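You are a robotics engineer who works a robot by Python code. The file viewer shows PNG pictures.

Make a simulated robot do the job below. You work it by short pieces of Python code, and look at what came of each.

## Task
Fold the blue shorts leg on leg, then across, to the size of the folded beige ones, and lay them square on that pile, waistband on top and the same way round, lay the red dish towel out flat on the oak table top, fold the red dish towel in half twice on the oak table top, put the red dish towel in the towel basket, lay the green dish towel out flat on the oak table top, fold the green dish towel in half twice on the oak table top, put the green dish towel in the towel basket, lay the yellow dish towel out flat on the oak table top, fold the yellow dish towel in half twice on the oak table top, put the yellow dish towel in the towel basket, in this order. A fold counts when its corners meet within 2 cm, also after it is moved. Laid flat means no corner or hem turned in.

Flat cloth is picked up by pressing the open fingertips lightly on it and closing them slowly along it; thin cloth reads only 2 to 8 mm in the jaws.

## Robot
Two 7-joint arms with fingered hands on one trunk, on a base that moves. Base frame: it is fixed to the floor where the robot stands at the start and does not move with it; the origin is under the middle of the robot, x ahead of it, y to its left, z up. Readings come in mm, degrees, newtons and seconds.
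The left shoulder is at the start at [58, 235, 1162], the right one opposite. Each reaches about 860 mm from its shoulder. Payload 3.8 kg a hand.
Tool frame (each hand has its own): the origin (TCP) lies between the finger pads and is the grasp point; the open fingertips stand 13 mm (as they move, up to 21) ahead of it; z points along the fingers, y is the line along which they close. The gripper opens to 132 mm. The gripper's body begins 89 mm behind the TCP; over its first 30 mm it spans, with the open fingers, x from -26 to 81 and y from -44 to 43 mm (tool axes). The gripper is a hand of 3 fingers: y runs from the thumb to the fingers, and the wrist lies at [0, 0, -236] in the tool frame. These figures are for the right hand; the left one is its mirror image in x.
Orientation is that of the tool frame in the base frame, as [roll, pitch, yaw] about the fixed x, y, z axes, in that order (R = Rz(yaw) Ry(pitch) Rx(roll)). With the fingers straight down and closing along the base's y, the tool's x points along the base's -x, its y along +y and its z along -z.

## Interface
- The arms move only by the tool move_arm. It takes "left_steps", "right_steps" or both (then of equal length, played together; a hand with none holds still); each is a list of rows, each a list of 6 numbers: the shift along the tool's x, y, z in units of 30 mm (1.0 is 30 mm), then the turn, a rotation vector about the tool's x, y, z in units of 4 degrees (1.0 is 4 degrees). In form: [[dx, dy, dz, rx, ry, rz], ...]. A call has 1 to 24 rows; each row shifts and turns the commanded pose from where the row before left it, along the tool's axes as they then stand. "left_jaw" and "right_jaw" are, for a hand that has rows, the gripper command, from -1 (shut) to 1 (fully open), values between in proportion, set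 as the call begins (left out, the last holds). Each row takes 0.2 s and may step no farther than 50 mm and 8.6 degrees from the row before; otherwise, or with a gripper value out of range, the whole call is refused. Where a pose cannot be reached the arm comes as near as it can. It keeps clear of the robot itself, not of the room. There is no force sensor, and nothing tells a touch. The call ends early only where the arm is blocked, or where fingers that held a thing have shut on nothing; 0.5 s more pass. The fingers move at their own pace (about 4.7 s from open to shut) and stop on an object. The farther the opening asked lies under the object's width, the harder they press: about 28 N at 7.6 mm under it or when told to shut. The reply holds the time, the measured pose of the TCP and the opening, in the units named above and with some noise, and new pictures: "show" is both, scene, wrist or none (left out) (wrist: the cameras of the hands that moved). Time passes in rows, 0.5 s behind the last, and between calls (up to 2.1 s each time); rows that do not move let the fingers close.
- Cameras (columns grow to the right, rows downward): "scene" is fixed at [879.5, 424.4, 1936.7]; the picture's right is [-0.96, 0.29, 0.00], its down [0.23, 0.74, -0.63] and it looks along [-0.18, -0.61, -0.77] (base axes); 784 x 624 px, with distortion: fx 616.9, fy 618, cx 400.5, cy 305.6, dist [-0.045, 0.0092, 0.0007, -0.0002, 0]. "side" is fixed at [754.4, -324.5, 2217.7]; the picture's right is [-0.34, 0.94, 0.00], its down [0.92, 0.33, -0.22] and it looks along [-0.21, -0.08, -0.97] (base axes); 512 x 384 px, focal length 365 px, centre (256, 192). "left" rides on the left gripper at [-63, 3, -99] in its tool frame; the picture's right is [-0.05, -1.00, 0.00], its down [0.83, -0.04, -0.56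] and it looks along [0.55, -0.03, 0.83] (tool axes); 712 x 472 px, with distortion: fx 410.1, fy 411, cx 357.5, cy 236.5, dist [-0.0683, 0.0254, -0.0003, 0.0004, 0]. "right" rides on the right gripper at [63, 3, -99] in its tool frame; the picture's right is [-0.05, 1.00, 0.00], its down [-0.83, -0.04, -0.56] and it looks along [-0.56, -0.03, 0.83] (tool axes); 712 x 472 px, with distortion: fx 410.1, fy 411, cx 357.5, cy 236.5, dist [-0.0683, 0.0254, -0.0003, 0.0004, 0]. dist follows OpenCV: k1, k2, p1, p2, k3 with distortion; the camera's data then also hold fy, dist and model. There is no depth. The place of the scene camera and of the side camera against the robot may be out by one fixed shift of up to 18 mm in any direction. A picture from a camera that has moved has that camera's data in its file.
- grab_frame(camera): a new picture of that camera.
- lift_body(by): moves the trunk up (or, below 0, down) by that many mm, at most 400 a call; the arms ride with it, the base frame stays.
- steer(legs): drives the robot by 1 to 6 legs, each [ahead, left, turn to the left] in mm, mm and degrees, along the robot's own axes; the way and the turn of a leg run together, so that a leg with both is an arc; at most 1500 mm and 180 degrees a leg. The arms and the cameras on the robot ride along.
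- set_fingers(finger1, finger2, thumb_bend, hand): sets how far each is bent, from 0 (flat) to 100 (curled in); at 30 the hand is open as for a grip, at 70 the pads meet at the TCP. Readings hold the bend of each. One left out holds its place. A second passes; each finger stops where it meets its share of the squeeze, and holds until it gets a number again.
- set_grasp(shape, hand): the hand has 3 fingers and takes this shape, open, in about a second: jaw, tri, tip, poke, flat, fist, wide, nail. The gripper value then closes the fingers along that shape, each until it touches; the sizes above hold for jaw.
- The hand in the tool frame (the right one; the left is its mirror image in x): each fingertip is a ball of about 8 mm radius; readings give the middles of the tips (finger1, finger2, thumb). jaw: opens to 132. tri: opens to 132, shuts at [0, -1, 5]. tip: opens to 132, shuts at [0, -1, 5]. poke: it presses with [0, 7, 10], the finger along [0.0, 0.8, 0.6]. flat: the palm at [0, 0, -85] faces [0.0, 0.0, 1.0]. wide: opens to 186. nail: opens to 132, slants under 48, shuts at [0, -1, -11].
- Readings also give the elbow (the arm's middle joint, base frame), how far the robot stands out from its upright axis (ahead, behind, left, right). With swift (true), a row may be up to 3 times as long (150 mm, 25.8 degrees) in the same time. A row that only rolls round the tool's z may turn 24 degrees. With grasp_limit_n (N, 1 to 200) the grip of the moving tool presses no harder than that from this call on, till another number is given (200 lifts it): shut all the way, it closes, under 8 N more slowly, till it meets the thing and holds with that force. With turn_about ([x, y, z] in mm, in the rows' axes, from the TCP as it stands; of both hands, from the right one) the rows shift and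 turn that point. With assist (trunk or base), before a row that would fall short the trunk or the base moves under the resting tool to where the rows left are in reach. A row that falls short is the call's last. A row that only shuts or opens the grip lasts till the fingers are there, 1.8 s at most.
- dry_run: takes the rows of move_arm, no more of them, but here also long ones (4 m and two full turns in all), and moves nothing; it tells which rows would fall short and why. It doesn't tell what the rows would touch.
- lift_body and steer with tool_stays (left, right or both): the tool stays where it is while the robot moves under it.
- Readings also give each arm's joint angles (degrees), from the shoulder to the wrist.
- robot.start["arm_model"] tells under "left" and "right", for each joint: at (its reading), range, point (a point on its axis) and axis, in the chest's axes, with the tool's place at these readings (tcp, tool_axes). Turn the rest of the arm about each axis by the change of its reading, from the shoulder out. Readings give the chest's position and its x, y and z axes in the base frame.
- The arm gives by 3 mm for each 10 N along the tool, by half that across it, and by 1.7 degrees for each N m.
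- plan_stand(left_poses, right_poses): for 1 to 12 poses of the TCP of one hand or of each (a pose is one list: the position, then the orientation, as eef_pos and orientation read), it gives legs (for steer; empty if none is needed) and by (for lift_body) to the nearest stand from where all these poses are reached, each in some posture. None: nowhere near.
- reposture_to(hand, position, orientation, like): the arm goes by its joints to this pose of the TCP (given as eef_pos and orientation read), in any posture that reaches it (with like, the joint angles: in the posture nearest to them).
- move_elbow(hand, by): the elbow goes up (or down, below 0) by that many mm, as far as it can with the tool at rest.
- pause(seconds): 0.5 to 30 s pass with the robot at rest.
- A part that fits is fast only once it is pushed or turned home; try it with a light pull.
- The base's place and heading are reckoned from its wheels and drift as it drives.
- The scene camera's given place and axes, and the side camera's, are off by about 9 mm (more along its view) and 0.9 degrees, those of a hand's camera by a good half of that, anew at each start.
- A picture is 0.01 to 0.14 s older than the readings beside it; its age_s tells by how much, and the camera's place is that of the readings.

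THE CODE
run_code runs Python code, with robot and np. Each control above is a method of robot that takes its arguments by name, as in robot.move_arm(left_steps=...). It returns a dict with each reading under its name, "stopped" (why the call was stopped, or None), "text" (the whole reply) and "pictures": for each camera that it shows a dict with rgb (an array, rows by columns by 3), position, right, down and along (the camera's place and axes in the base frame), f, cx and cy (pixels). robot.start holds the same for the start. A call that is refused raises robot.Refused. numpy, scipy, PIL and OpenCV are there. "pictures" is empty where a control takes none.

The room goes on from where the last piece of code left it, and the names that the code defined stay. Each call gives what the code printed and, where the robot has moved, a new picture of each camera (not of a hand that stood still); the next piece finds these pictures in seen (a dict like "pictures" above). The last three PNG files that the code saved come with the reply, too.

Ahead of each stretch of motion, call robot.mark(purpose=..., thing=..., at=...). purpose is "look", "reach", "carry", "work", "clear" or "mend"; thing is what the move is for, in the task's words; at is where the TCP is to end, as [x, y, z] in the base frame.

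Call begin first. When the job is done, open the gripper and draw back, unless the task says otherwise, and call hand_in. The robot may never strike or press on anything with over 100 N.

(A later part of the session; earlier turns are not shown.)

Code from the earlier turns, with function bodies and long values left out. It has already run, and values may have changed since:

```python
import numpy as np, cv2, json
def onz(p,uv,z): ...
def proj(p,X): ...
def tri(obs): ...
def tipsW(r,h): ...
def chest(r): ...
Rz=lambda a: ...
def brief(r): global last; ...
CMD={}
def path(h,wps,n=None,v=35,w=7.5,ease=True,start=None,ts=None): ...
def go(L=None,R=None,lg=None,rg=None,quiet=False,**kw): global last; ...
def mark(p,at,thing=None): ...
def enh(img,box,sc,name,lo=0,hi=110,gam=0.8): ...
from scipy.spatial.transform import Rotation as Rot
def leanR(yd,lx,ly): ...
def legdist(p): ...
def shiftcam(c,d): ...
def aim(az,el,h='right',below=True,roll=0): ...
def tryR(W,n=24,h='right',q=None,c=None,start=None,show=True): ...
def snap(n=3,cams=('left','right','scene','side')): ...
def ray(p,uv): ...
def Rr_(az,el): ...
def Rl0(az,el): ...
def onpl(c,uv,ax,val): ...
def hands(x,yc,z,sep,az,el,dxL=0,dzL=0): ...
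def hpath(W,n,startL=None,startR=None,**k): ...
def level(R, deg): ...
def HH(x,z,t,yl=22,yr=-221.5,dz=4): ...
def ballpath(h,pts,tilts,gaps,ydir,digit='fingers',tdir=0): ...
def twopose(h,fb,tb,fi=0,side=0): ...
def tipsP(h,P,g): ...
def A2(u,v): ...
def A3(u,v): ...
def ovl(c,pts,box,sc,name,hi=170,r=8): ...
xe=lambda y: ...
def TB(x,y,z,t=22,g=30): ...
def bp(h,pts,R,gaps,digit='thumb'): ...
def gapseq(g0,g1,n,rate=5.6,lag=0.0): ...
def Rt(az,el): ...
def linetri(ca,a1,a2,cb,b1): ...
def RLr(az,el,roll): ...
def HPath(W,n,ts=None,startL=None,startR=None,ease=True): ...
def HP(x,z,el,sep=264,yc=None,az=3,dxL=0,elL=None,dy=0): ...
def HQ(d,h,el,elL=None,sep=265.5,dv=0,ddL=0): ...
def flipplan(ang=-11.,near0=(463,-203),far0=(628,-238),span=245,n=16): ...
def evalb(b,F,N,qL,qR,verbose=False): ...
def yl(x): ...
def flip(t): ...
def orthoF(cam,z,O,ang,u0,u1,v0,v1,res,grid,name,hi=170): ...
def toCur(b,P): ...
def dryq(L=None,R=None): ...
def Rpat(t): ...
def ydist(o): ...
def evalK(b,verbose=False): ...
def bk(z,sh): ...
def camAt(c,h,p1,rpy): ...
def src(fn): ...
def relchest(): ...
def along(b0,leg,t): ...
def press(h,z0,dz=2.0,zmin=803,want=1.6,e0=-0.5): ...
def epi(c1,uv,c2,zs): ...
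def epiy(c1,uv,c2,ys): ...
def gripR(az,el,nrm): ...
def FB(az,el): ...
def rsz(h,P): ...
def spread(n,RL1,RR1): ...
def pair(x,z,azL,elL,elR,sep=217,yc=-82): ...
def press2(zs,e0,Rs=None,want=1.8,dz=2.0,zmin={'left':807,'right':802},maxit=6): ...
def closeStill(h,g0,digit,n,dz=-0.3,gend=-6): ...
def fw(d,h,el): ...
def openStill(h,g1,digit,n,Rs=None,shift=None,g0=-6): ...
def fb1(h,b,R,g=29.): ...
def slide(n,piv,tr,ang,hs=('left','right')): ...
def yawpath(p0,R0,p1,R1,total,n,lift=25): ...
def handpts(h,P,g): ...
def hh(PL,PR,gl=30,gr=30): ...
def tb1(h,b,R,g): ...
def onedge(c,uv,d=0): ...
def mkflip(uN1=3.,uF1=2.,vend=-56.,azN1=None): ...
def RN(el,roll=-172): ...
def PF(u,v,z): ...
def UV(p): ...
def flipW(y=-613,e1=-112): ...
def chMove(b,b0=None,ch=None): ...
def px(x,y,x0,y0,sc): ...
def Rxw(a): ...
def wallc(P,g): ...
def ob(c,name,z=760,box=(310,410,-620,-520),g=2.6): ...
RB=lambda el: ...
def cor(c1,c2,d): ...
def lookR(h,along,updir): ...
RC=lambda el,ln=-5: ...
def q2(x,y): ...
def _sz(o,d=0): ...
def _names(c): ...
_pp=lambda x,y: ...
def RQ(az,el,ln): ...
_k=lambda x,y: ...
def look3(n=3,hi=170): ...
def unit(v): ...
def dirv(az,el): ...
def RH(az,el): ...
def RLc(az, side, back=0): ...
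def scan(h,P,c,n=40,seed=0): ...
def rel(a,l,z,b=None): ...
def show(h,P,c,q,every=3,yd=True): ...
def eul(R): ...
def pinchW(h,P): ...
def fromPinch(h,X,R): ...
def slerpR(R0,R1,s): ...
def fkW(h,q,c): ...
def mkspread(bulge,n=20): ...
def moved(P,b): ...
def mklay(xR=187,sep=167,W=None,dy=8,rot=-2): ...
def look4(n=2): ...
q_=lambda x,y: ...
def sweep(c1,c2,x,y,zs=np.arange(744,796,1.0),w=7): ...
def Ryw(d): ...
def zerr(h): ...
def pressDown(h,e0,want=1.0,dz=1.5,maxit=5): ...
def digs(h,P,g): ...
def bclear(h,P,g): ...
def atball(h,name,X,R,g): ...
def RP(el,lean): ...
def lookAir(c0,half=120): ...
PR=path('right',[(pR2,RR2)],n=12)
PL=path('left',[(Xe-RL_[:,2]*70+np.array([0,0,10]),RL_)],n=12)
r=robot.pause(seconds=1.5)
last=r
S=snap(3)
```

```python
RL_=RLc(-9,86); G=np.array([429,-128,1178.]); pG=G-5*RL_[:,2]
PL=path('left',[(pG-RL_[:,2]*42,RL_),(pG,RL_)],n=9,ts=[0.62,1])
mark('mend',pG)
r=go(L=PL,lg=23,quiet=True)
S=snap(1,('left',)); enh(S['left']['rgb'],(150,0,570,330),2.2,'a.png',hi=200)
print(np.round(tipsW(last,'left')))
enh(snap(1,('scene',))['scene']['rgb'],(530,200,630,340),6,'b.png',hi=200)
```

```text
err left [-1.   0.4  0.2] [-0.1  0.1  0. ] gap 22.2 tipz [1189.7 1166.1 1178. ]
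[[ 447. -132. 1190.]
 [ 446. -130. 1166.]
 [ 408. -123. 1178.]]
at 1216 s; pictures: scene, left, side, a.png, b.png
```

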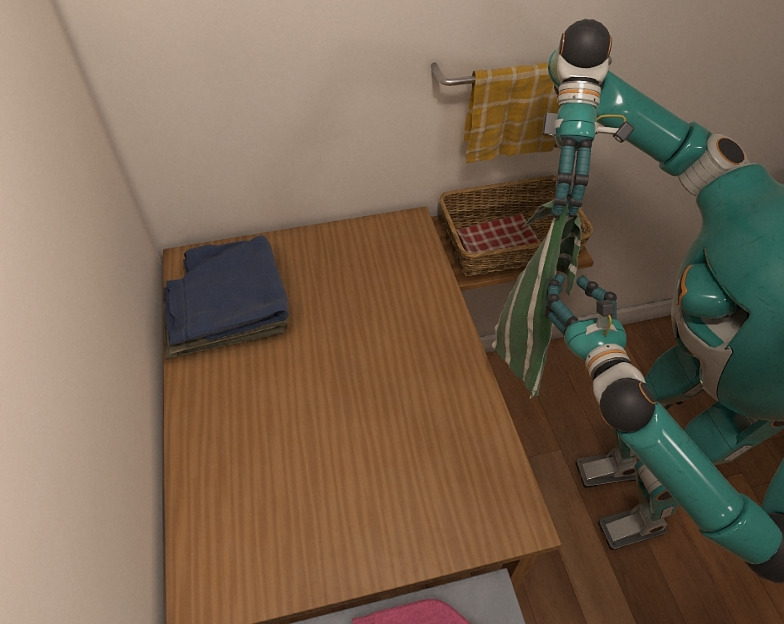

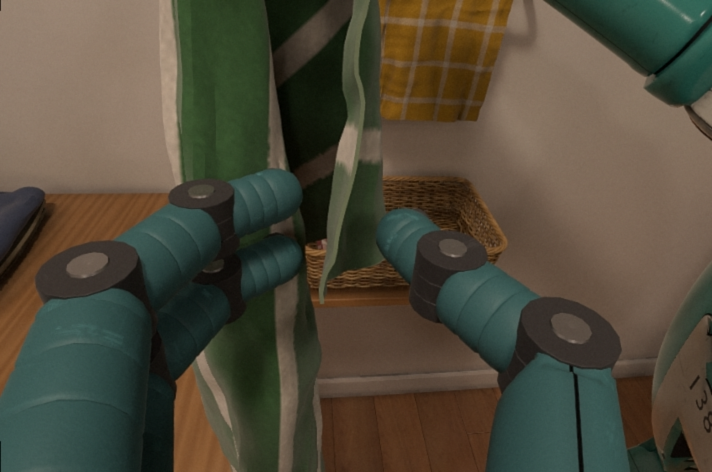

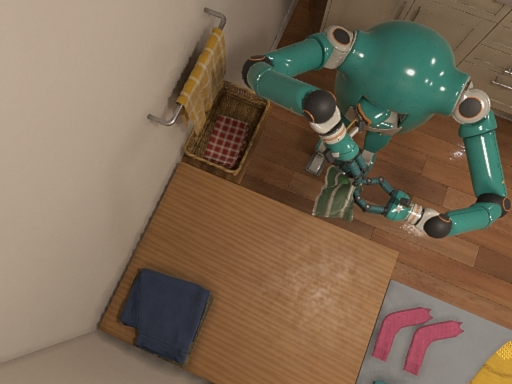

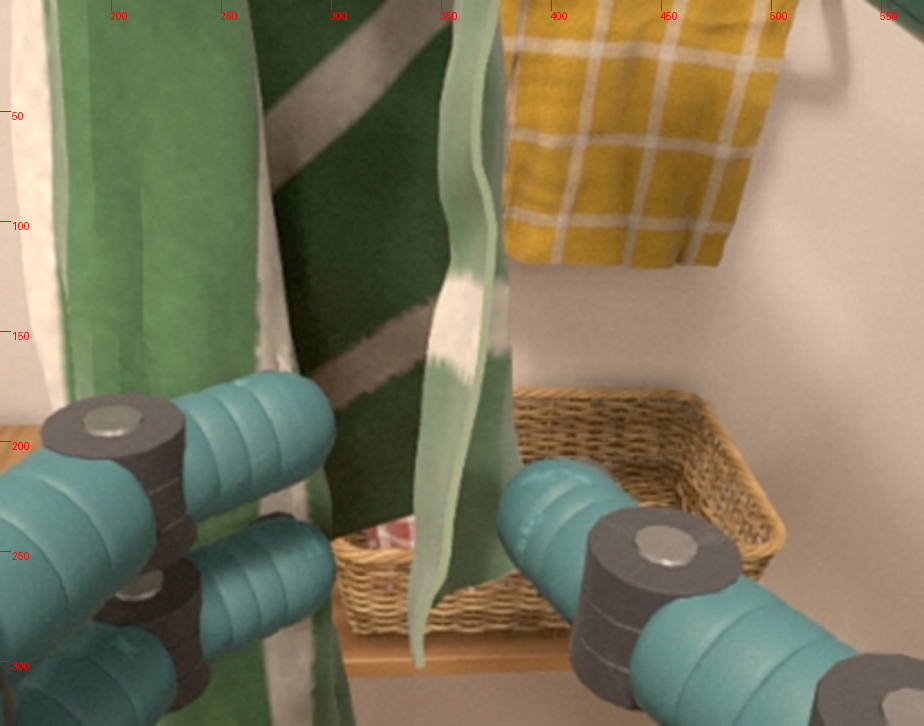

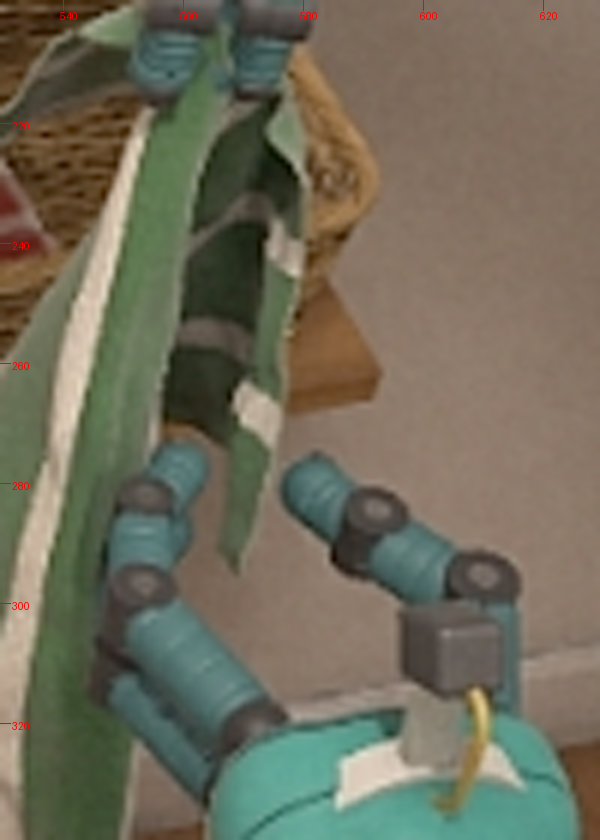

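```python
r=go(L=[CMD['left']]*6,lg=-8,quiet=True); print(last['left_fingertips'])
def RRc(az,side,back=0):
    n=dirv(az,0); l=dirv(az+90,0); R=Rt(az,-90)
    R=Rot.from_rotvec(n*np.radians(side)).as_matrix()@R
    return Rot.from_rotvec(-l*np.radians(back)).as_matrix()@R
print(np.round(RRc(0,90),2))
ch=chest(last); qR=np.array(last['right_joint angles']); qL=np.array(last['left_joint angles'])
pL2=np.array([420,-60,1290.]); RL2=RLc(-5,48,22)
PL=path('left',[(pL2,RL2)],n=12)
PR=path('right',[(np.array([450,-195,1275.]),Rt(66,-42)),(np.array([432,-172,1205.]),Rt(66,-30))],n=12)
print([round(np.linalg.norm(a[0]-b[0])) for a,b in zip(PL,PR)], hh(PL,PR,0,0))
oR=show('right',PR,ch,qR,6); oL=show('left',PL,ch,qL,6)
```

```text
err left [-0.8  0.1  0.1] [ 0.   0.1 -0.1] gap 0.0 tipz [1190.2 1166.6 1178.5]
[[-12.3, 2.2, 6.2], [11.4, 1.0, 5.6], [-0.3, -4.5, 3.5]]
[[ 0.  1.  0.]
 [ 0. -0.  1.]
 [ 1. -0. -0.]]
[135, 126, 120, 116, 111, 109, 111, 114, 120, 128, 136, 141] [92, 82, 74, 67, 61, 58, 58, 62, 64, 68, 73, 77]
r 5 0.1 [108.  69. -44.  99. 117. -72.  -7.] el [ 222. -558. 1247.] tcp [ 448. -195. 1263.] 91 (96, 159, 369)
r 11 0.1 [ 94.  73. -42. 115. 112. -52.  -4.] el [ 199. -589. 1203.] tcp [ 432. -172. 1205.] 53 (55, 127, 370)
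l 5 0.1 [ 85.  68. -29. 107. 127. -59.  54.] el [ 298.  343. 1162.] tcp [ 425.  -92. 1234.] 556 (775, 1063, 860)
l 11 0.0 [105.  72. -35. 104. 119. -76.  60.] el [ 291.  333. 1244.] tcp [ 420.  -60. 1290.] 592 (772, 1053, 851)
at 1219 s; pictures: scene, left, side
```

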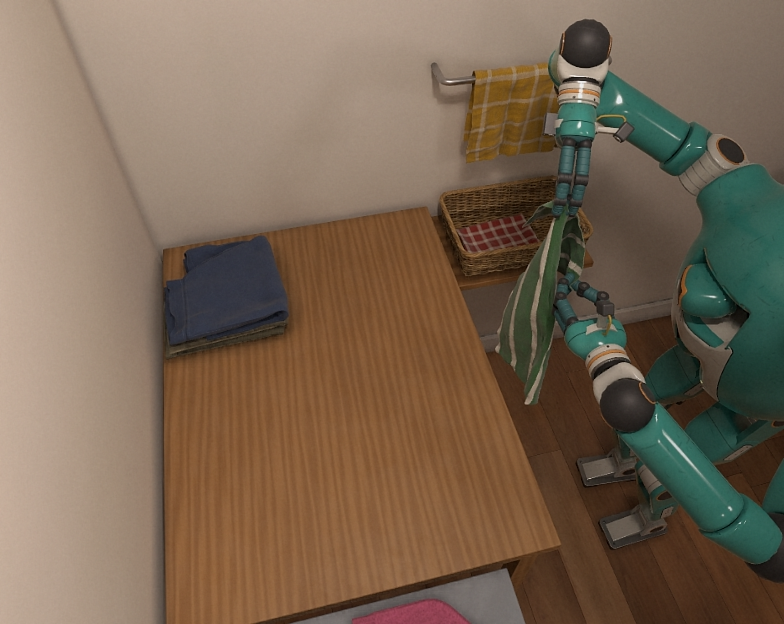

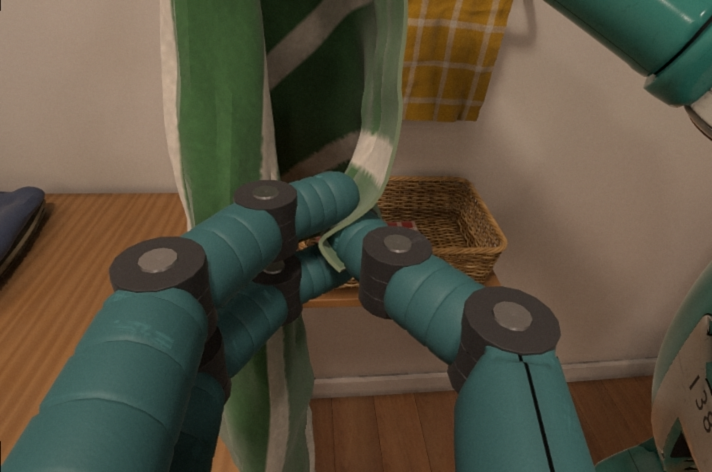

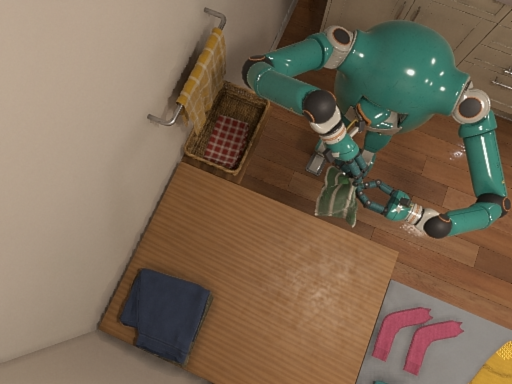

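```python
pL2=np.array([410,15,1290.]); RL2=RLc(-5,48,22)
PL=path('left',[(pL2,RL2)],n=11)
PR=path('right',[(np.array([445,-150,1280.]),Rt(60,-42)),(np.array([420,-102,1212.]),Rt(55,-32))],n=11)
print([round(np.linalg.norm(a[0]-b[0])) for a,b in zip(PL,PR)], hh(PL,PR,0,0))
oR=show('right',PR,ch,qR,6); oL=show('left',PL,ch,qL,11)
PRb=path('right',[(PR[-1][0]+np.array([0,-6,2]),PR[-1][1]),(np.array([405,-165,1190.]),RRc(-10,66,18)),(np.array([410,-170,1055.]),RRc(0,86))],n=16,start=PR[-1],ts=[0.2,0.55,1])
oRb=show('right',PRb,ch,oR[-1][1],4); 
PL1,PR1=PL,PR
```

```text
[132, 116, 102, 93, 89, 90, 96, 106, 118, 133, 141] [88, 71, 57, 46, 39, 38, 43, 50, 59, 71, 78]
r 5 0.1 [113.  65. -49. 108. 105. -65.  15.] el [ 235. -537. 1264.] tcp [ 436. -134. 1254.] 116 (122, 180, 437)
r 10 0.1 [110.  66. -53. 122.  89. -53.  32.] el [ 236. -543. 1247.] tcp [ 420. -102. 1212.] 105 (110, 174, 461)
l 10 0.1 [ 96.  81. -25. 104. 126. -80.  53.] el [ 251.  378. 1230.] tcp [ 410.   15. 1290.] 666 (773, 1096, 925)
r 3 0.0 [108.  67. -51. 121.  93. -53.  34.] el [ 230. -551. 1243.] tcp [ 420. -111. 1214.] 96 (102, 166, 448)
r 7 0.1 [ 92.  77. -44. 120. 119. -43.  50.] el [ 182. -602. 1201.] tcp [ 406. -161. 1195.] 40 (42, 112, 365)
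r 11 0.0 [ 72.  72. -37. 116. 136. -41.  36.] el [ 177. -608. 1125.] tcp [ 406. -169. 1143.] 34 (61, 106, 335)
r 15 0.1 [ 56.  59. -34. 105. 145. -50.  18.] el [ 173. -583. 1025.] tcp [ 410. -170. 1055.] 59 (152, 131, 327)
at 1219 s; pictures: none, as the robot has not moved
```

```python
PL=path('left',[(np.array([420,-50,1225.]),RLc(-7,70,10)),(pL2,RL2)],n=11)
PR=path('right',[(np.array([445,-160,1280.]),Rt(60,-42)),(np.array([420,-104,1212.]),Rt(55,-32))],n=11)
print([round(np.linalg.norm(a[0]-b[0])) for a,b in zip(PL,PR)], hh(PL,PR,0,0))
assert max(np.linalg.norm(a[0]-b[0]) for a,b in zip(PL,PR))<150
mark('mend',pL2)
r=go(L=PL,R=PR,quiet=True)
p0,R0=CMD['right']
PR=[(p0+np.array([0,-d,d*0.5]),R0) for d in (0,0,2,8,18,30)]
r=go(R=PR,rg=40)
r=robot.move_elbow(hand='right',by=-170); last=r; brief(r)
S=lookAir((410,-30,1080),130)
```

```text
[133, 121, 114, 112, 112, 114, 119, 125, 132, 139, 143] [89, 76, 67, 63, 61, 63, 67, 70, 73, 77, 80]
  err left [-0.7 -0.7 -1. ] [ 0.2 -0.2  0.2] gap 0.0 tipz [1294.4 1278.7 1285.3]
  err right [-1.2  2.   0.9] [0.2 0.1 0.1] gap 0.0 tipz [1210.3 1212.6 1205.8]
t 1224.5 stopped None base [-35.3, -90.9, -5.6] chest [-17.0, -95.2, 1145.2] trunk [-441.0, 41.0]
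  left [409.3, 14.7, 1290.1] [148.8, 43.5, 62.5] gap 0.0 q [ 96.  81. -24. 104. 126. -81.  53.] el [ 252.  377. 1228.]
  right [419.7, -134.2, 1227.5] [122.0, -0.1, 145.1] gap 41.7 q [109.  71. -50. 121.  96. -54.  26.] el [ 214. -564. 1249.]
  err right [-0.3 -0.2  0.5] [0.1 0.1 0.1] gap 41.7 tipz [1248.4 1249.3 1200.5]
t 1226.5 stopped None base [-35.3, -90.9, -5.6] chest [-17.3, -95.3, 1145.4] trunk [-441.0, 41.0]
  left [409.1, 14.5, 1290.4] [148.7, 43.5, 62.4] gap 0.0 q [ 96.  81. -24. 104. 126. -81.  53.] el [ 252.  377. 1228.]
  right [419.7, -134.4, 1227.0] [122.2, 0.2, 145.2] gap 41.7 q [  86.   30.   -5.  120.   72. -102.   20.] el [ 307. -428. 1084.]
at 1228 s; pictures: scene, right, left, side, a.png, b.png, c.png
```

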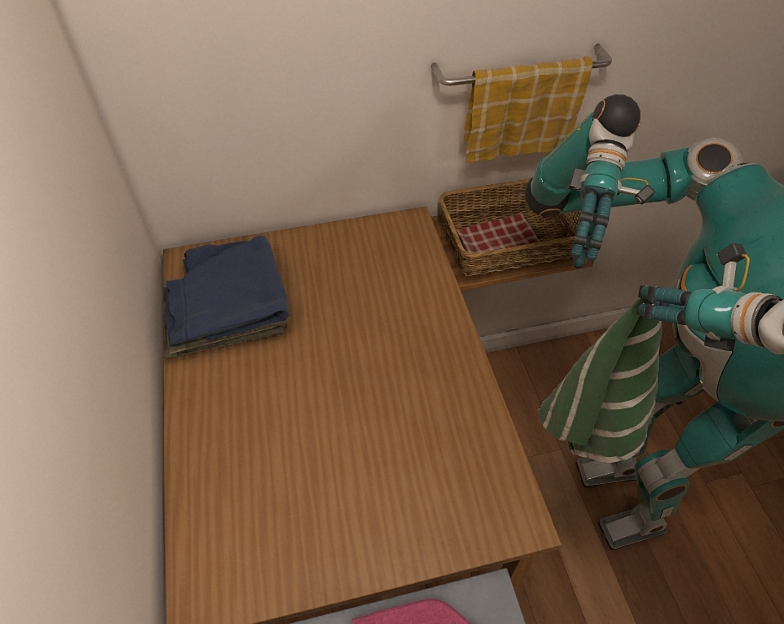

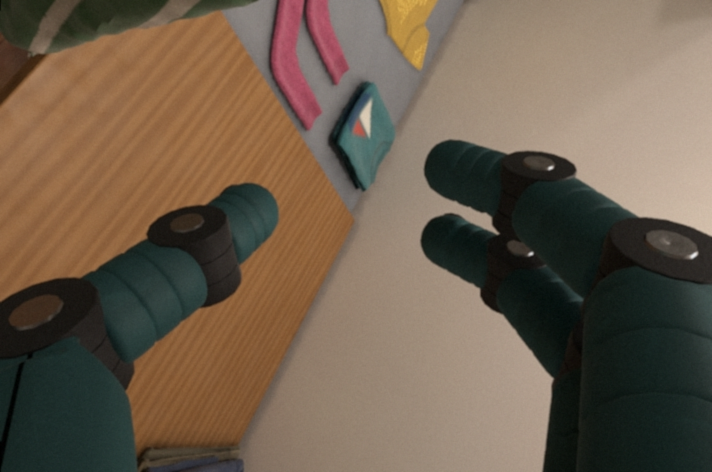

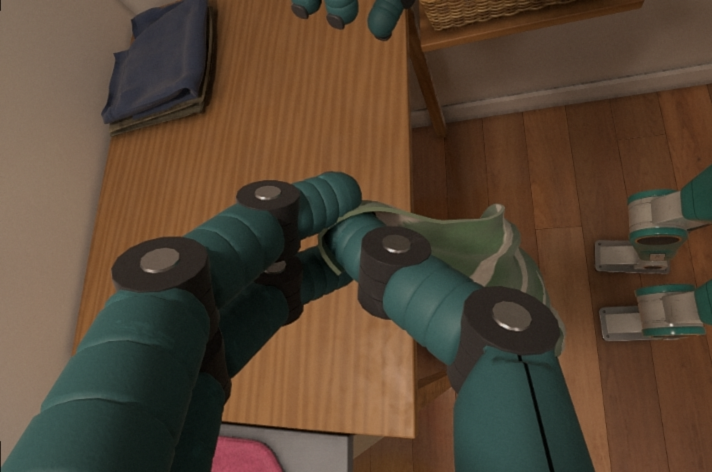

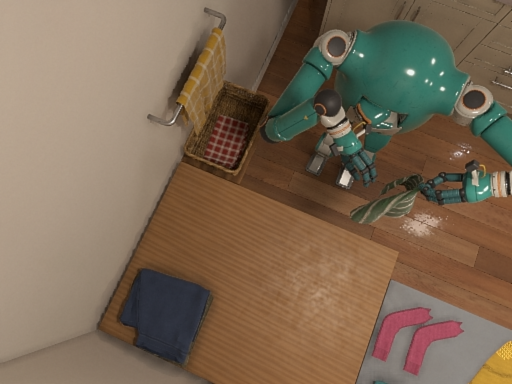

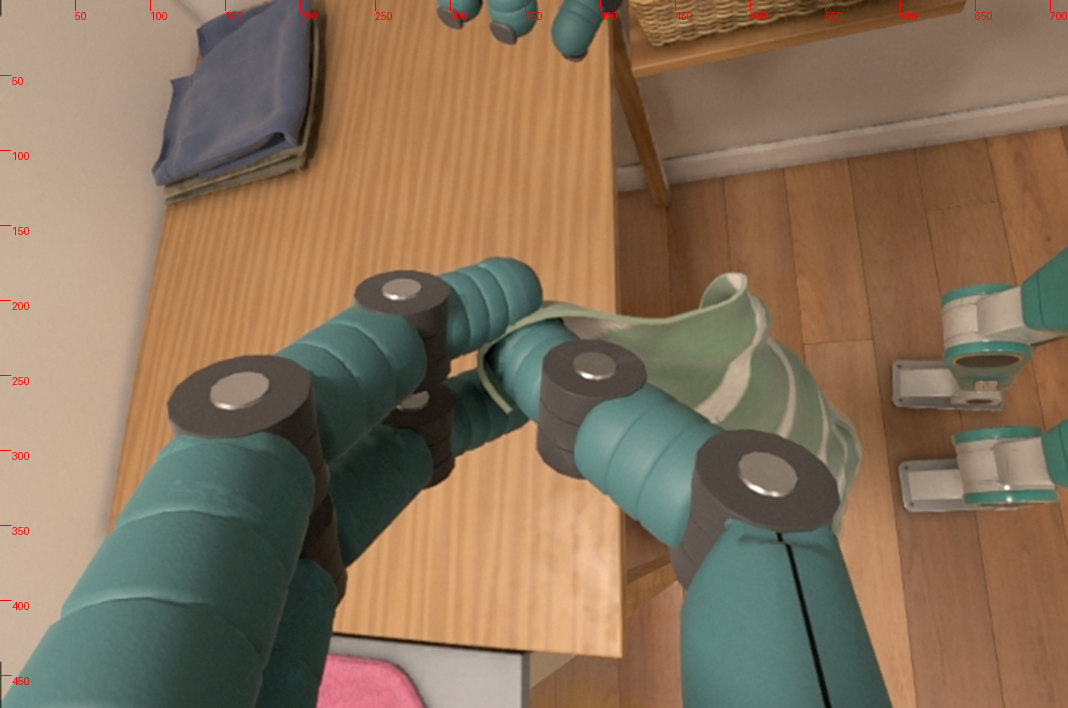

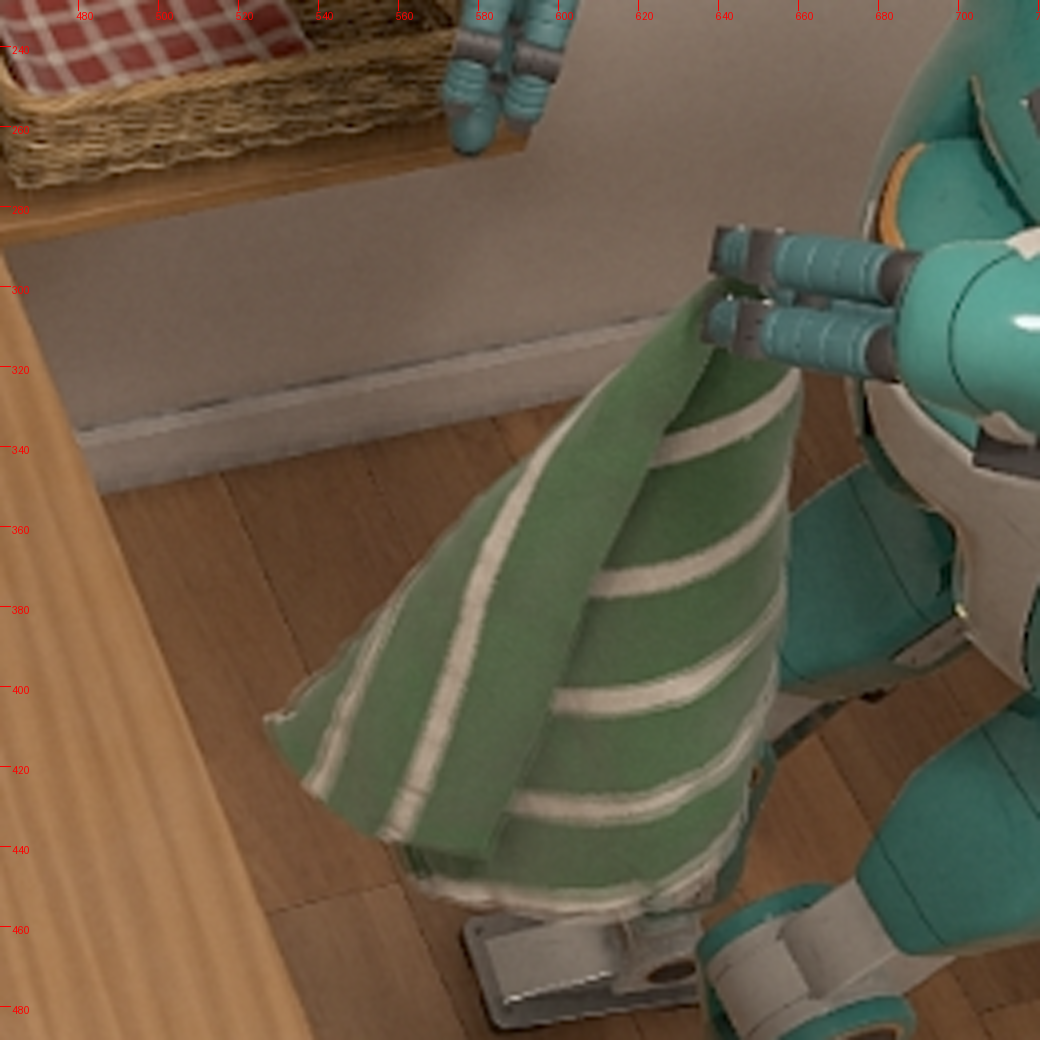

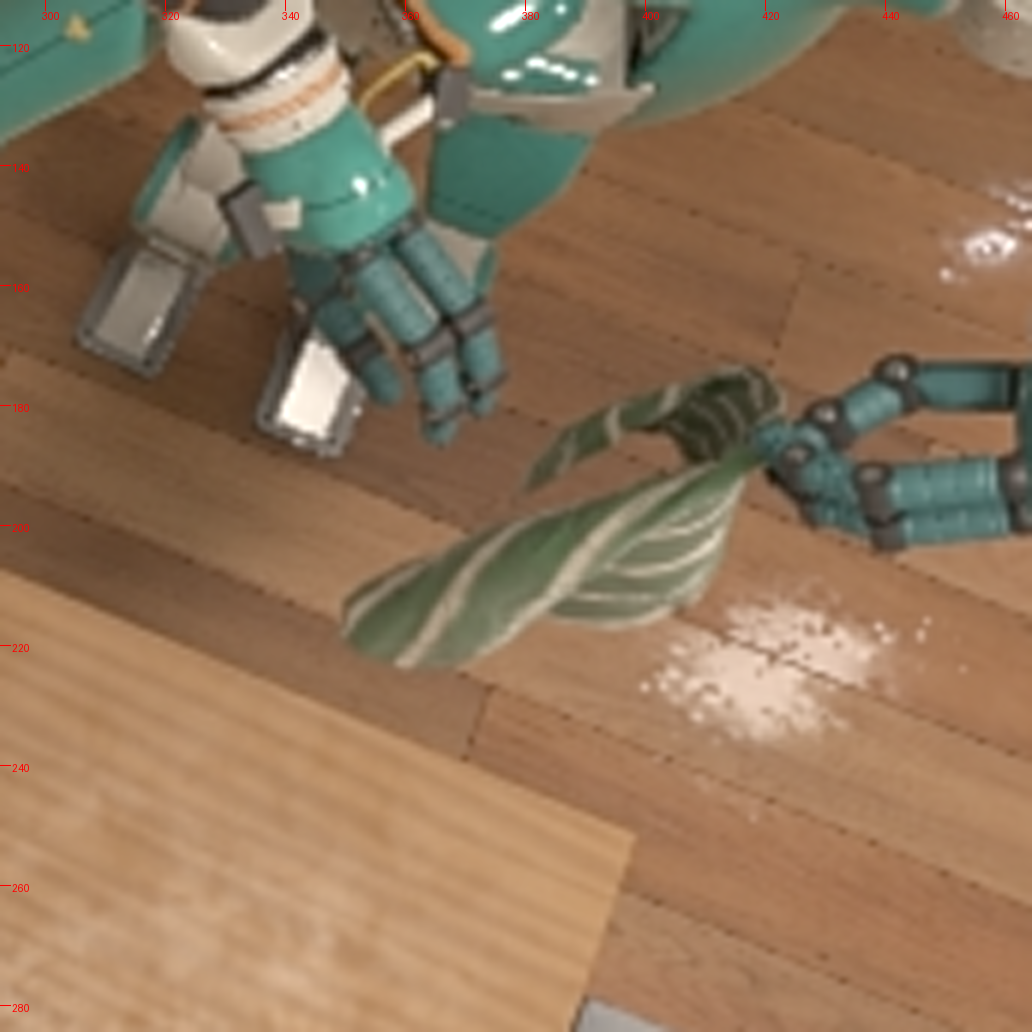

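```python
for z in (1020,1040,1060): print(onz(S['side'],(380,194),z))
ch=chest(last); qR=np.array(last['right_joint angles']); qL=np.array(last['left_joint angles'])
Xc=onz(S['side'],(380,194),1040); pl=pinchW('left',CMD['left']); print(pl,Xc-pl)
pL3=np.array([400,10,1300.]); RL3=RLc(-58,35,35)
Xe=pL3+Rz(-55)@(Xc-pl); print(Xe)
PL=path('left',[(pL3,RL3)],n=16)
RR_=RRc(8,86)
PR=path('right',[(np.array([405,-150,1160.]),RRc(-10,66,18)),(Xe-RR_[:,2]*95+np.array([0,0,25]),RR_)],n=16)
oR=show('right',PR,ch,qR,4); oL=show('left',PL,ch,qL,8); print(max(rsz('right',PR)[1]),max(rsz('left',PL)[1]))
print(np.round(RL3,2)); print(np.round(Rz(-53)@CMD['left'][1],2))
```

```text
[ 373.9  -18.5 1020. ]
[ 380.5  -23.6 1040. ]
[ 387.   -28.6 1060. ]
[ 410.1   10.3 1285.6] [ -29.6  -33.9 -245.6]
[ 355.3   14.8 1054.4]
r 3 0.0 [  81.   27.    1.  118.   76. -103.   36.] el [ 299. -426. 1053.] tcp [ 418. -146. 1213.] 216 (255, 295, 402)
r 7 0.0 [  73.   23.    6.  120.   78. -102.   54.] el [ 280. -415. 1001.] tcp [ 411. -150. 1182.] 227 (271, 305, 380)
r 11 0.1 [ 62.  14.  10. 118.  84. -99.  61.] el [ 245. -386.  939.] tcp [ 397. -140. 1141.] 258 (286, 331, 368)
r 15 0.0 [ 52.   1.   6. 109.  91. -96.  52.] el [ 195. -324.  886.] tcp [ 368.  -79. 1086.] 322 (305, 391, 419)
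l 7 0.1 [ 97.  72. -22.  93. 131. -92.  28.] el [ 288.  346. 1217.] tcp [ 405.   12. 1295.] 664 (773, 1066, 928)
l 15 0.1 [ 103.   64.  -24.   82.  133. -106.    6.] el [ 317.  303. 1226.] tcp [ 400.   10. 1300.] 662 (772, 1025, 911)
6.6 3.3
[[ 0.9  0.4 -0.2]
 [ 0.2 -0.7 -0.7]
 [-0.5  0.6 -0.7]]
[[ 0.7  0.5 -0.5]
 [ 0.1 -0.8 -0.6]
 [-0.7  0.4 -0.6]]
at 1228 s; pictures: none, as the robot has not moved
```

```python
pL3=np.array([430,15,1310.]); RL3=RLc(-58,37,32)
Xe=pL3+Rz(-55)@(Xc-pl); print(Xe)
PL=path('left',[(pL3,RL3)],n=15)
PR=path('right',[(np.array([412,-150,1170.]),RRc(-10,66,18)),(Xe-RR_[:,2]*115+np.array([0,0,15]),RR_)],n=15)
oR=show('right',PR,ch,qR,15); oL=show('left',PL,ch,qL,15)
mark('mend',PR[-1][0])
r=go(L=PL,R=PR,rg=40)
r=robot.pause(seconds=1.5); last=r
S=lookAir((420,-10,1080),130); enh(S['right']['rgb'],(0,0,712,472),1.5,'a.png',hi=200)
```

```text
[ 385.3   19.8 1064.4]
r 14 0.1 [ 56.   3.   9. 102.  92. -97.  48.] el [ 214. -334.  902.] tcp [ 401.  -94. 1087.] 311 (305, 382, 406)
l 14 0.1 [ 109.   61.  -31.   68.  133. -112.    1.] el [ 325.  279. 1249.] tcp [ 430.   15. 1310.] 670 (771, 1001, 912)
t 1231.8 stopped None base [-35.3, -90.9, -5.6] chest [-16.8, -95.2, 1144.8] trunk [-441.0, 41.0]
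  left [429.1, 15.2, 1310.0] [142.2, 30.8, 10.4] gap 0.0 q [ 109.   60.  -29.   68.  132. -112.    2.] el [ 327.  277. 1246.]
  right [400.7, -93.6, 1088.0] [178.8, -86.2, 99.5] gap 41.7 q [ 55.  12.   1. 102. 100. -88.  47.] el [ 216. -378.  906.]
  err left [-0.9  0.2  0. ] [0.2 0.1 0. ] gap 0.0 tipz [1314.  1301.5 1306.7]
  err right [-0.5  0.2  0.6] [ 0.2 -0.1  0.3] gap 41.7 tipz [1099.9 1075.9 1088.4]
at 1235 s; pictures: scene, right, left, side, b.png, c.png, a.png
```

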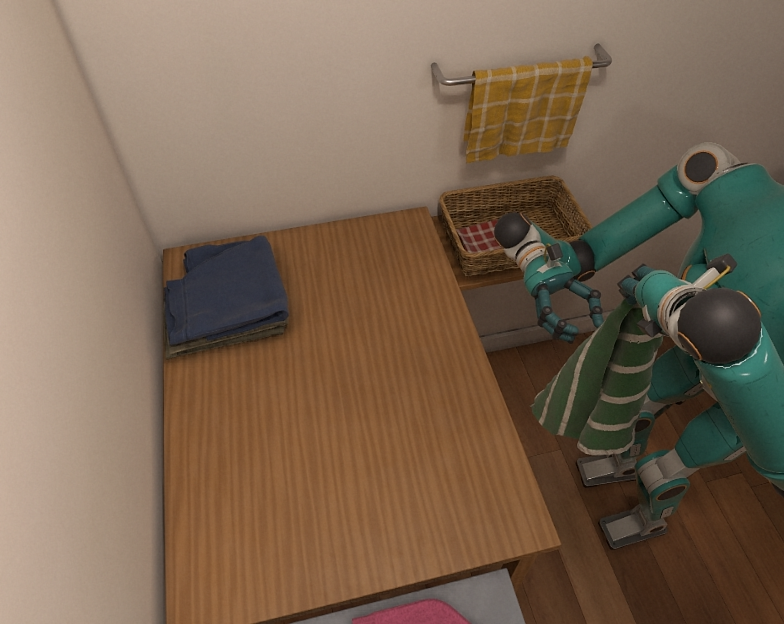

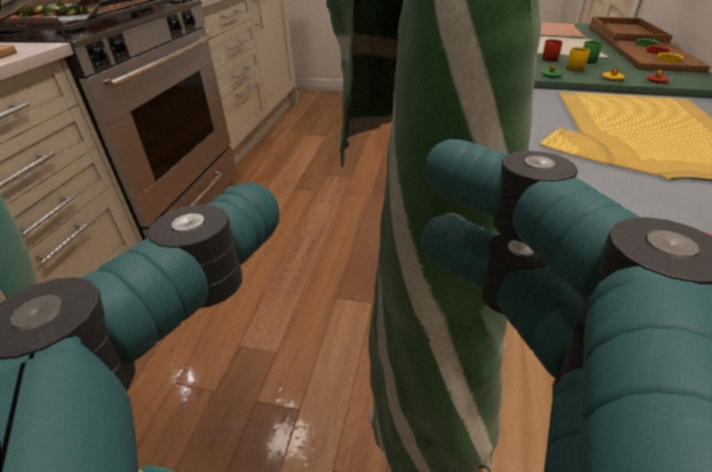

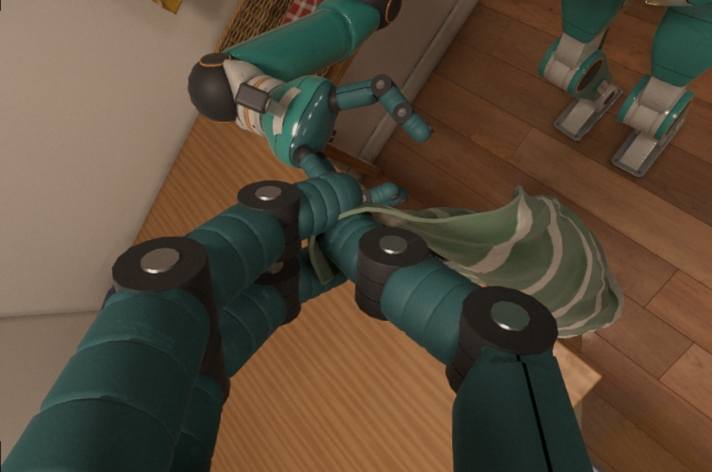

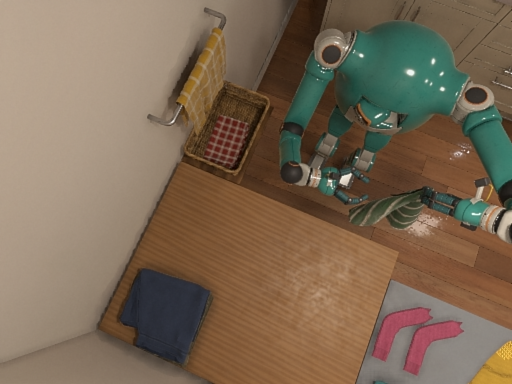

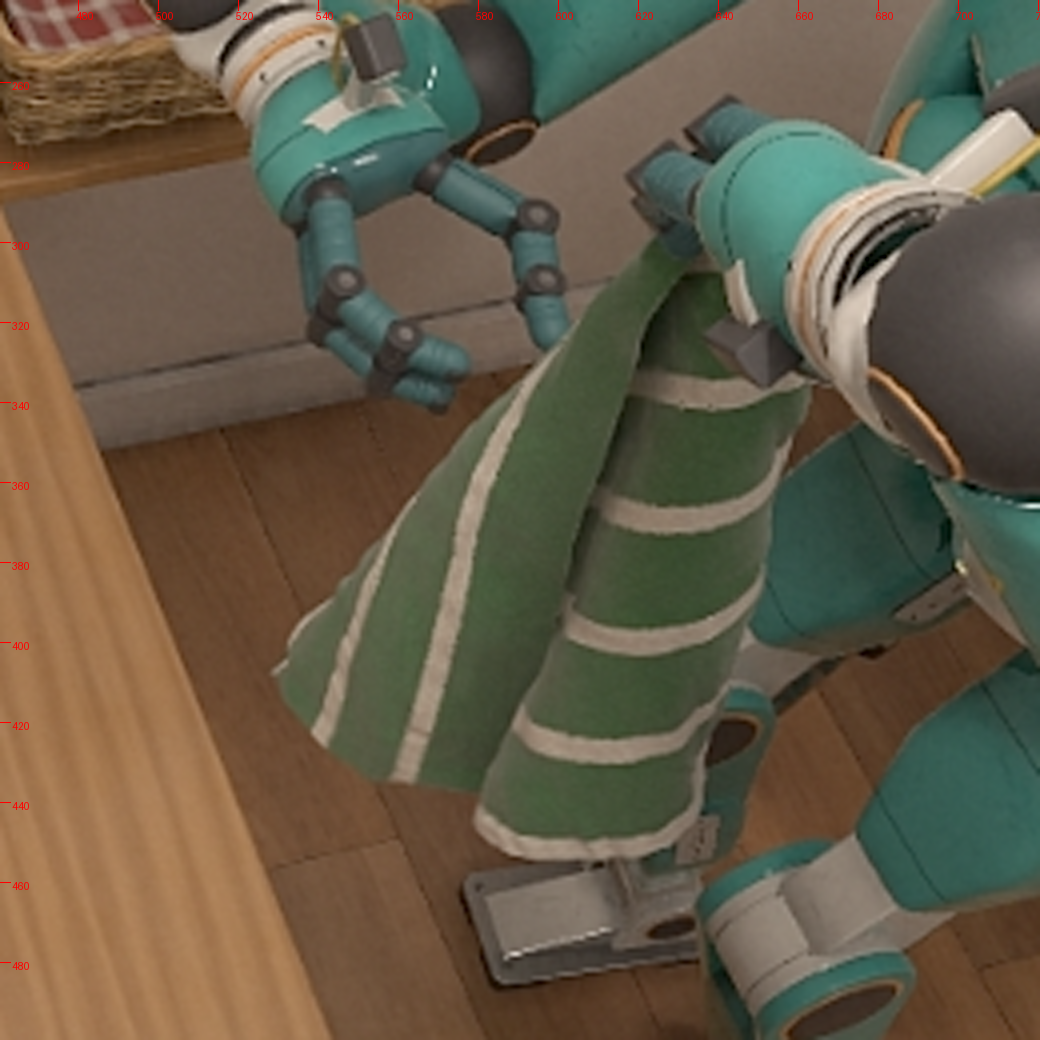

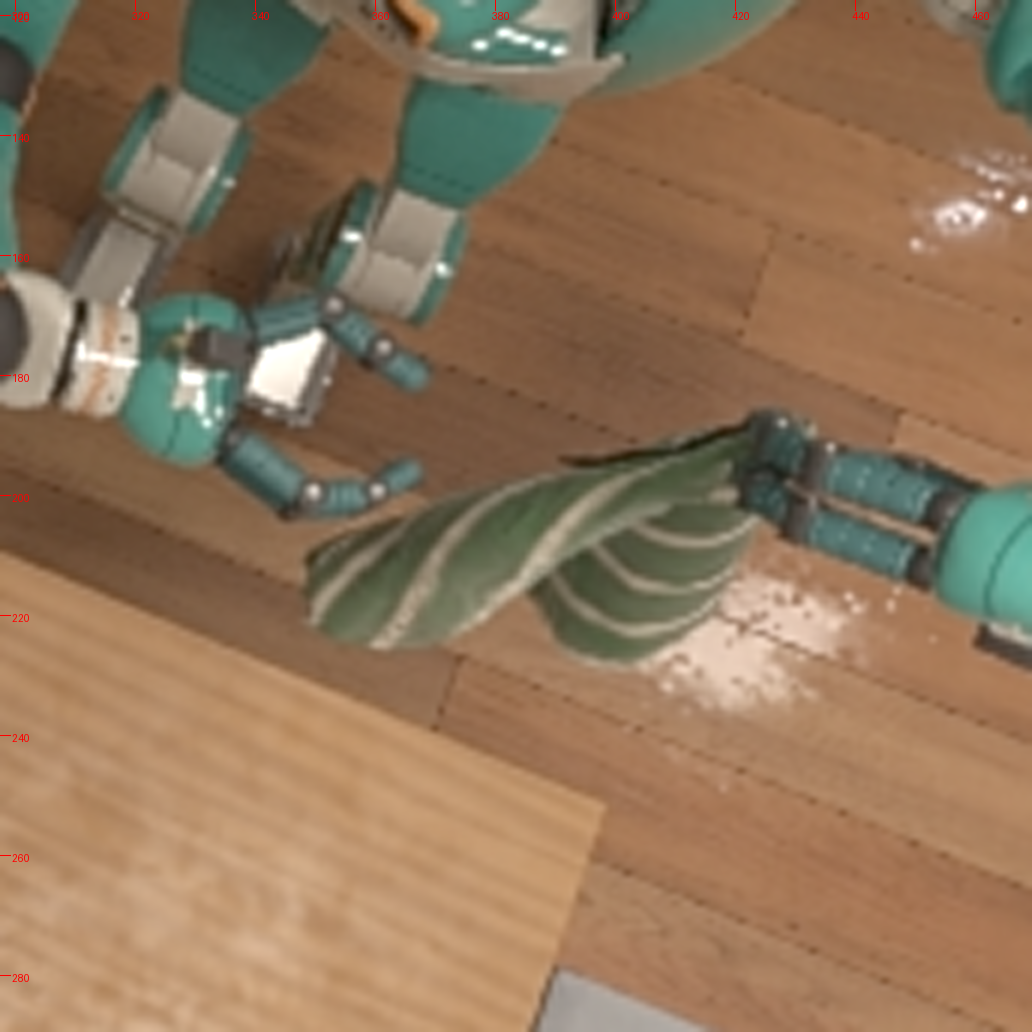

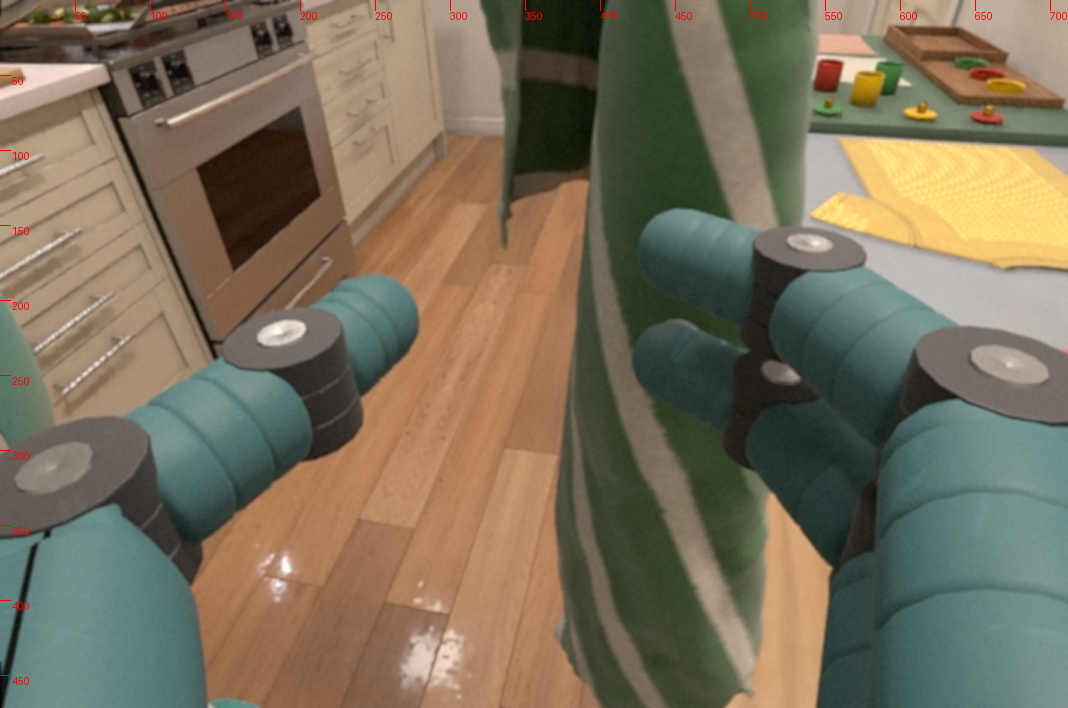

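```python
S=snap(3)
enh(S['right']['rgb'],(280,0,480,200),4.5,'a.png',hi=140)
enh(S['left']['rgb'],(380,150,640,350),4,'b.png',hi=180)
enh(S['side']['rgb'],(350,170,430,235),12,'c.png',hi=200)
```

```text
at 1236 s; pictures: a.png, b.png, c.png
```

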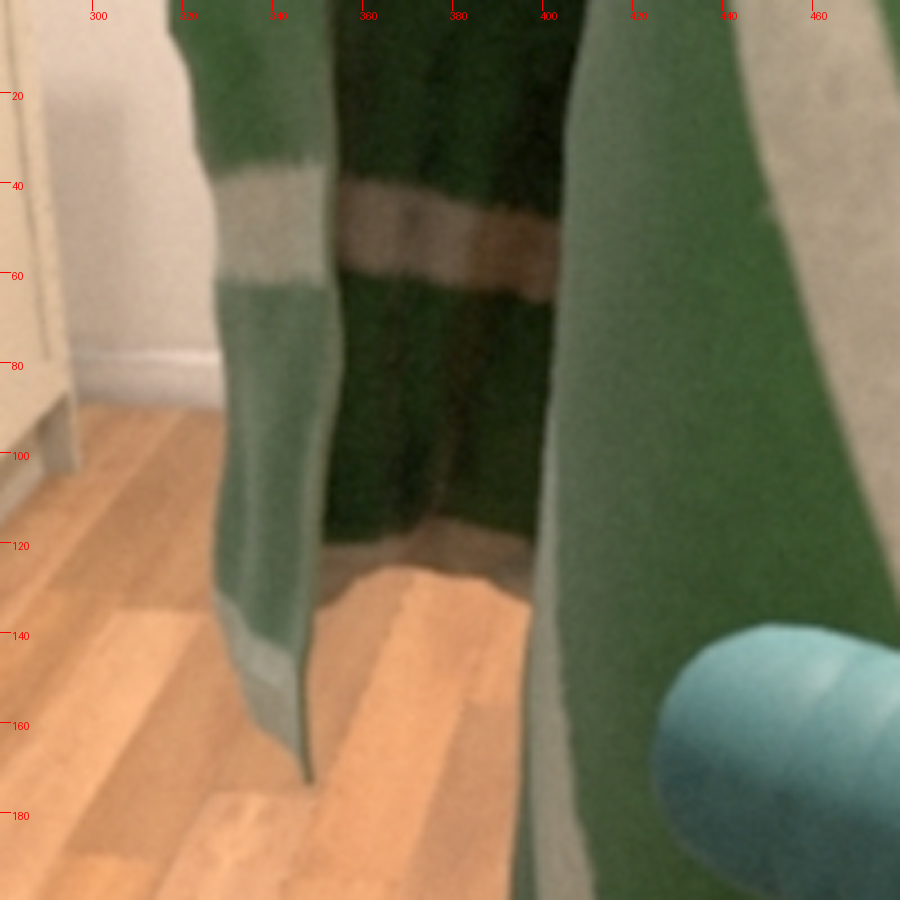

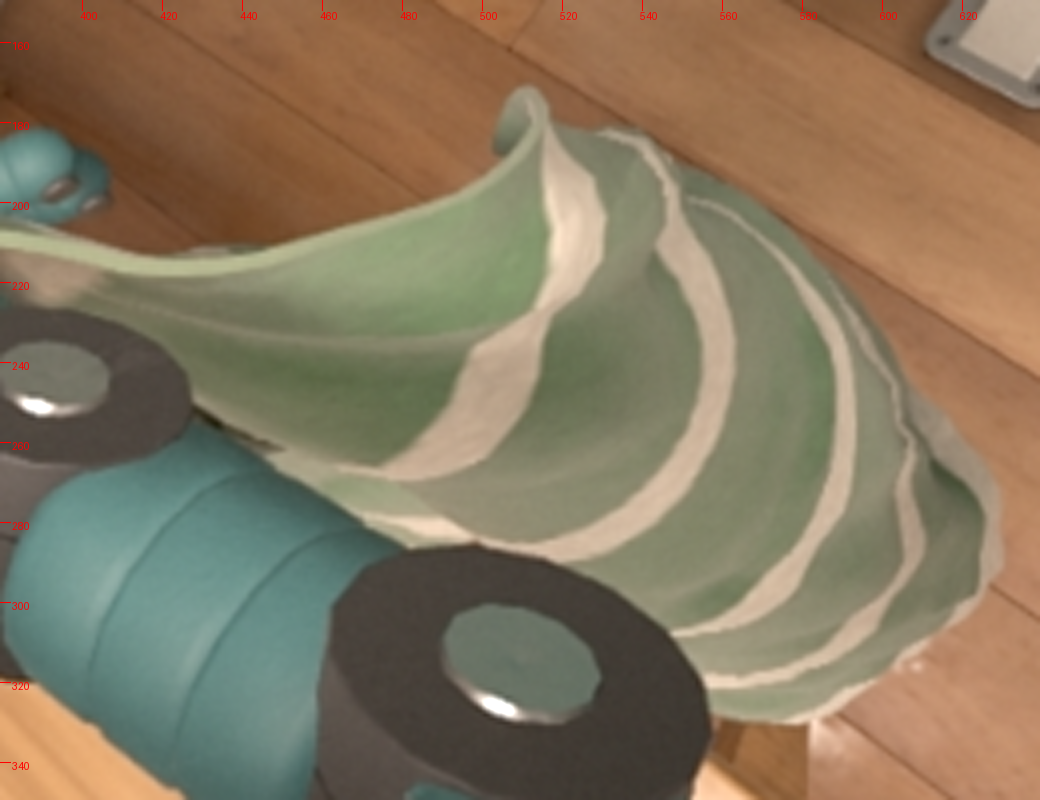

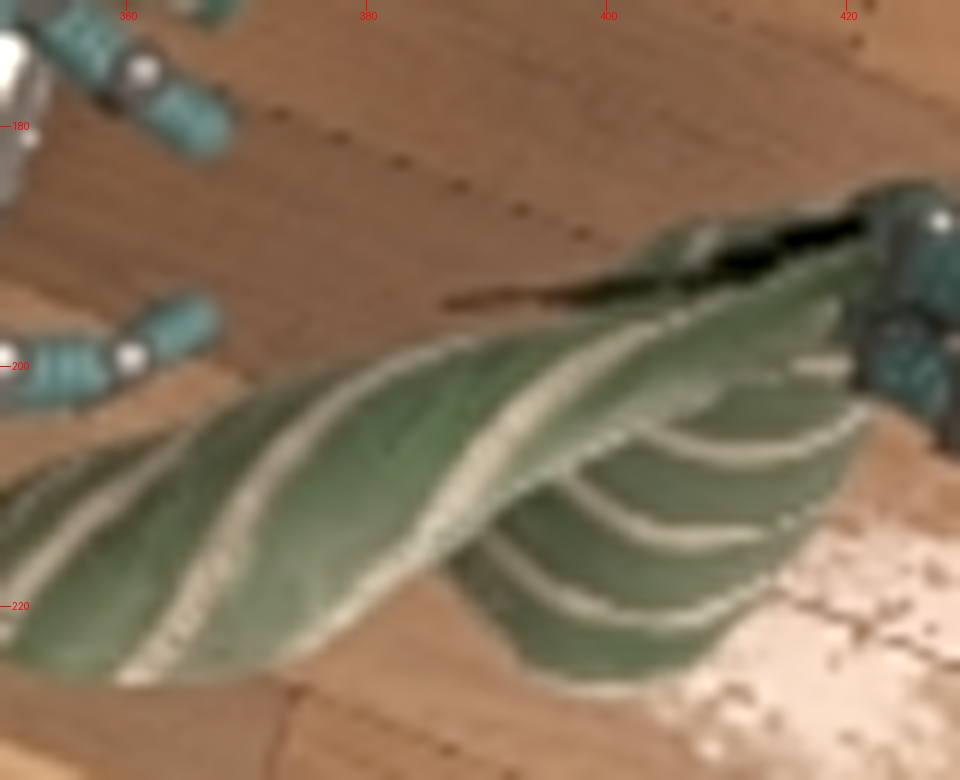

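```python
Xc,res=tri([(S['right'],(348,174)),(S['side'],(386.5,194.7))]); print(Xc,res)
print([np.round(proj(S['side'],x).ravel(),1).tolist() for x in tipsW(last,'right')])
for z in (1030,1040,1050): print(onz(S['right'],(348,174),z))
print('hem stripe',epiy if False else '', [np.round(onpl(S['right'],(353,62),np.array([0,1,0.]),y)) if False else None for y in (0,)])
c=S['right']; 
for uv in ((353,62),(328,130),(397,135),(403,50)):
    d=ray(c,uv); d=np.array(d).ravel()[-3:] if not isinstance(d,tuple) else np.array(d[1]).ravel()
    print(uv,[np.round(np.array(c['position'])+d*(y-c['position'][1])/d[1]).tolist() for y in (-30,0,30,60)])
```

```text
[ 382.1   -6.8 1053.8] [1.9931823053150413, 1.9931823053149604]
[[363.5, 197.2], [360.6, 198.8], [364.6, 180.7]]
[ 375.7   34.6 1030. ]
[ 379.3   16.8 1040. ]
[ 382.8   -1.  1050. ]
hem stripe  [None]
(353, 62) [[393.0, -30.0, 1113.0], [388.0, 0.0, 1105.0], [383.0, 30.0, 1097.0], [377.0, 60.0, 1090.0]]
(328, 130) [[381.0, -30.0, 1086.0], [374.0, 0.0, 1073.0], [367.0, 30.0, 1060.0], [359.0, 60.0, 1047.0]]
(397, 135) [[409.0, -30.0, 1085.0], [408.0, 0.0, 1072.0], [406.0, 30.0, 1058.0], [404.0, 60.0, 1045.0]]
(403, 50) [[411.0, -30.0, 1117.0], [409.0, 0.0, 1110.0], [408.0, 30.0, 1103.0], [406.0, 60.0, 1096.0]]
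at 1236 s; pictures: none, as the robot has not moved
```

```python
RR_=RRc(8,86); G=np.array([377,13,1070.]); pG=G-5*RR_[:,2]
PR=path('right',[(pG-RR_[:,2]*45+np.array([-4,0,0]),RR_),(pG,RR_)],n=8,ts=[0.55,1])
mark('mend',pG)
r=go(R=PR,rg=24,quiet=True)
S=snap(2); enh(S['right']['rgb'],(150,0,570,330),2.4,'a.png',hi=160)
print(np.round(tipsW(last,'right')))
enh(S['side']['rgb'],(340,160,440,235),10,'b.png',hi=200)
```

```text
err right [-0.7 -0.4  0.7] [ 0.  -0.   0.1] gap 24.2 tipz [1083.2 1058.1 1070.7]
[[ 396.   16. 1083.]
 [ 396.   14. 1058.]
 [ 356.    9. 1071.]]
at 1240 s; pictures: scene, right, side, a.png, b.png
```

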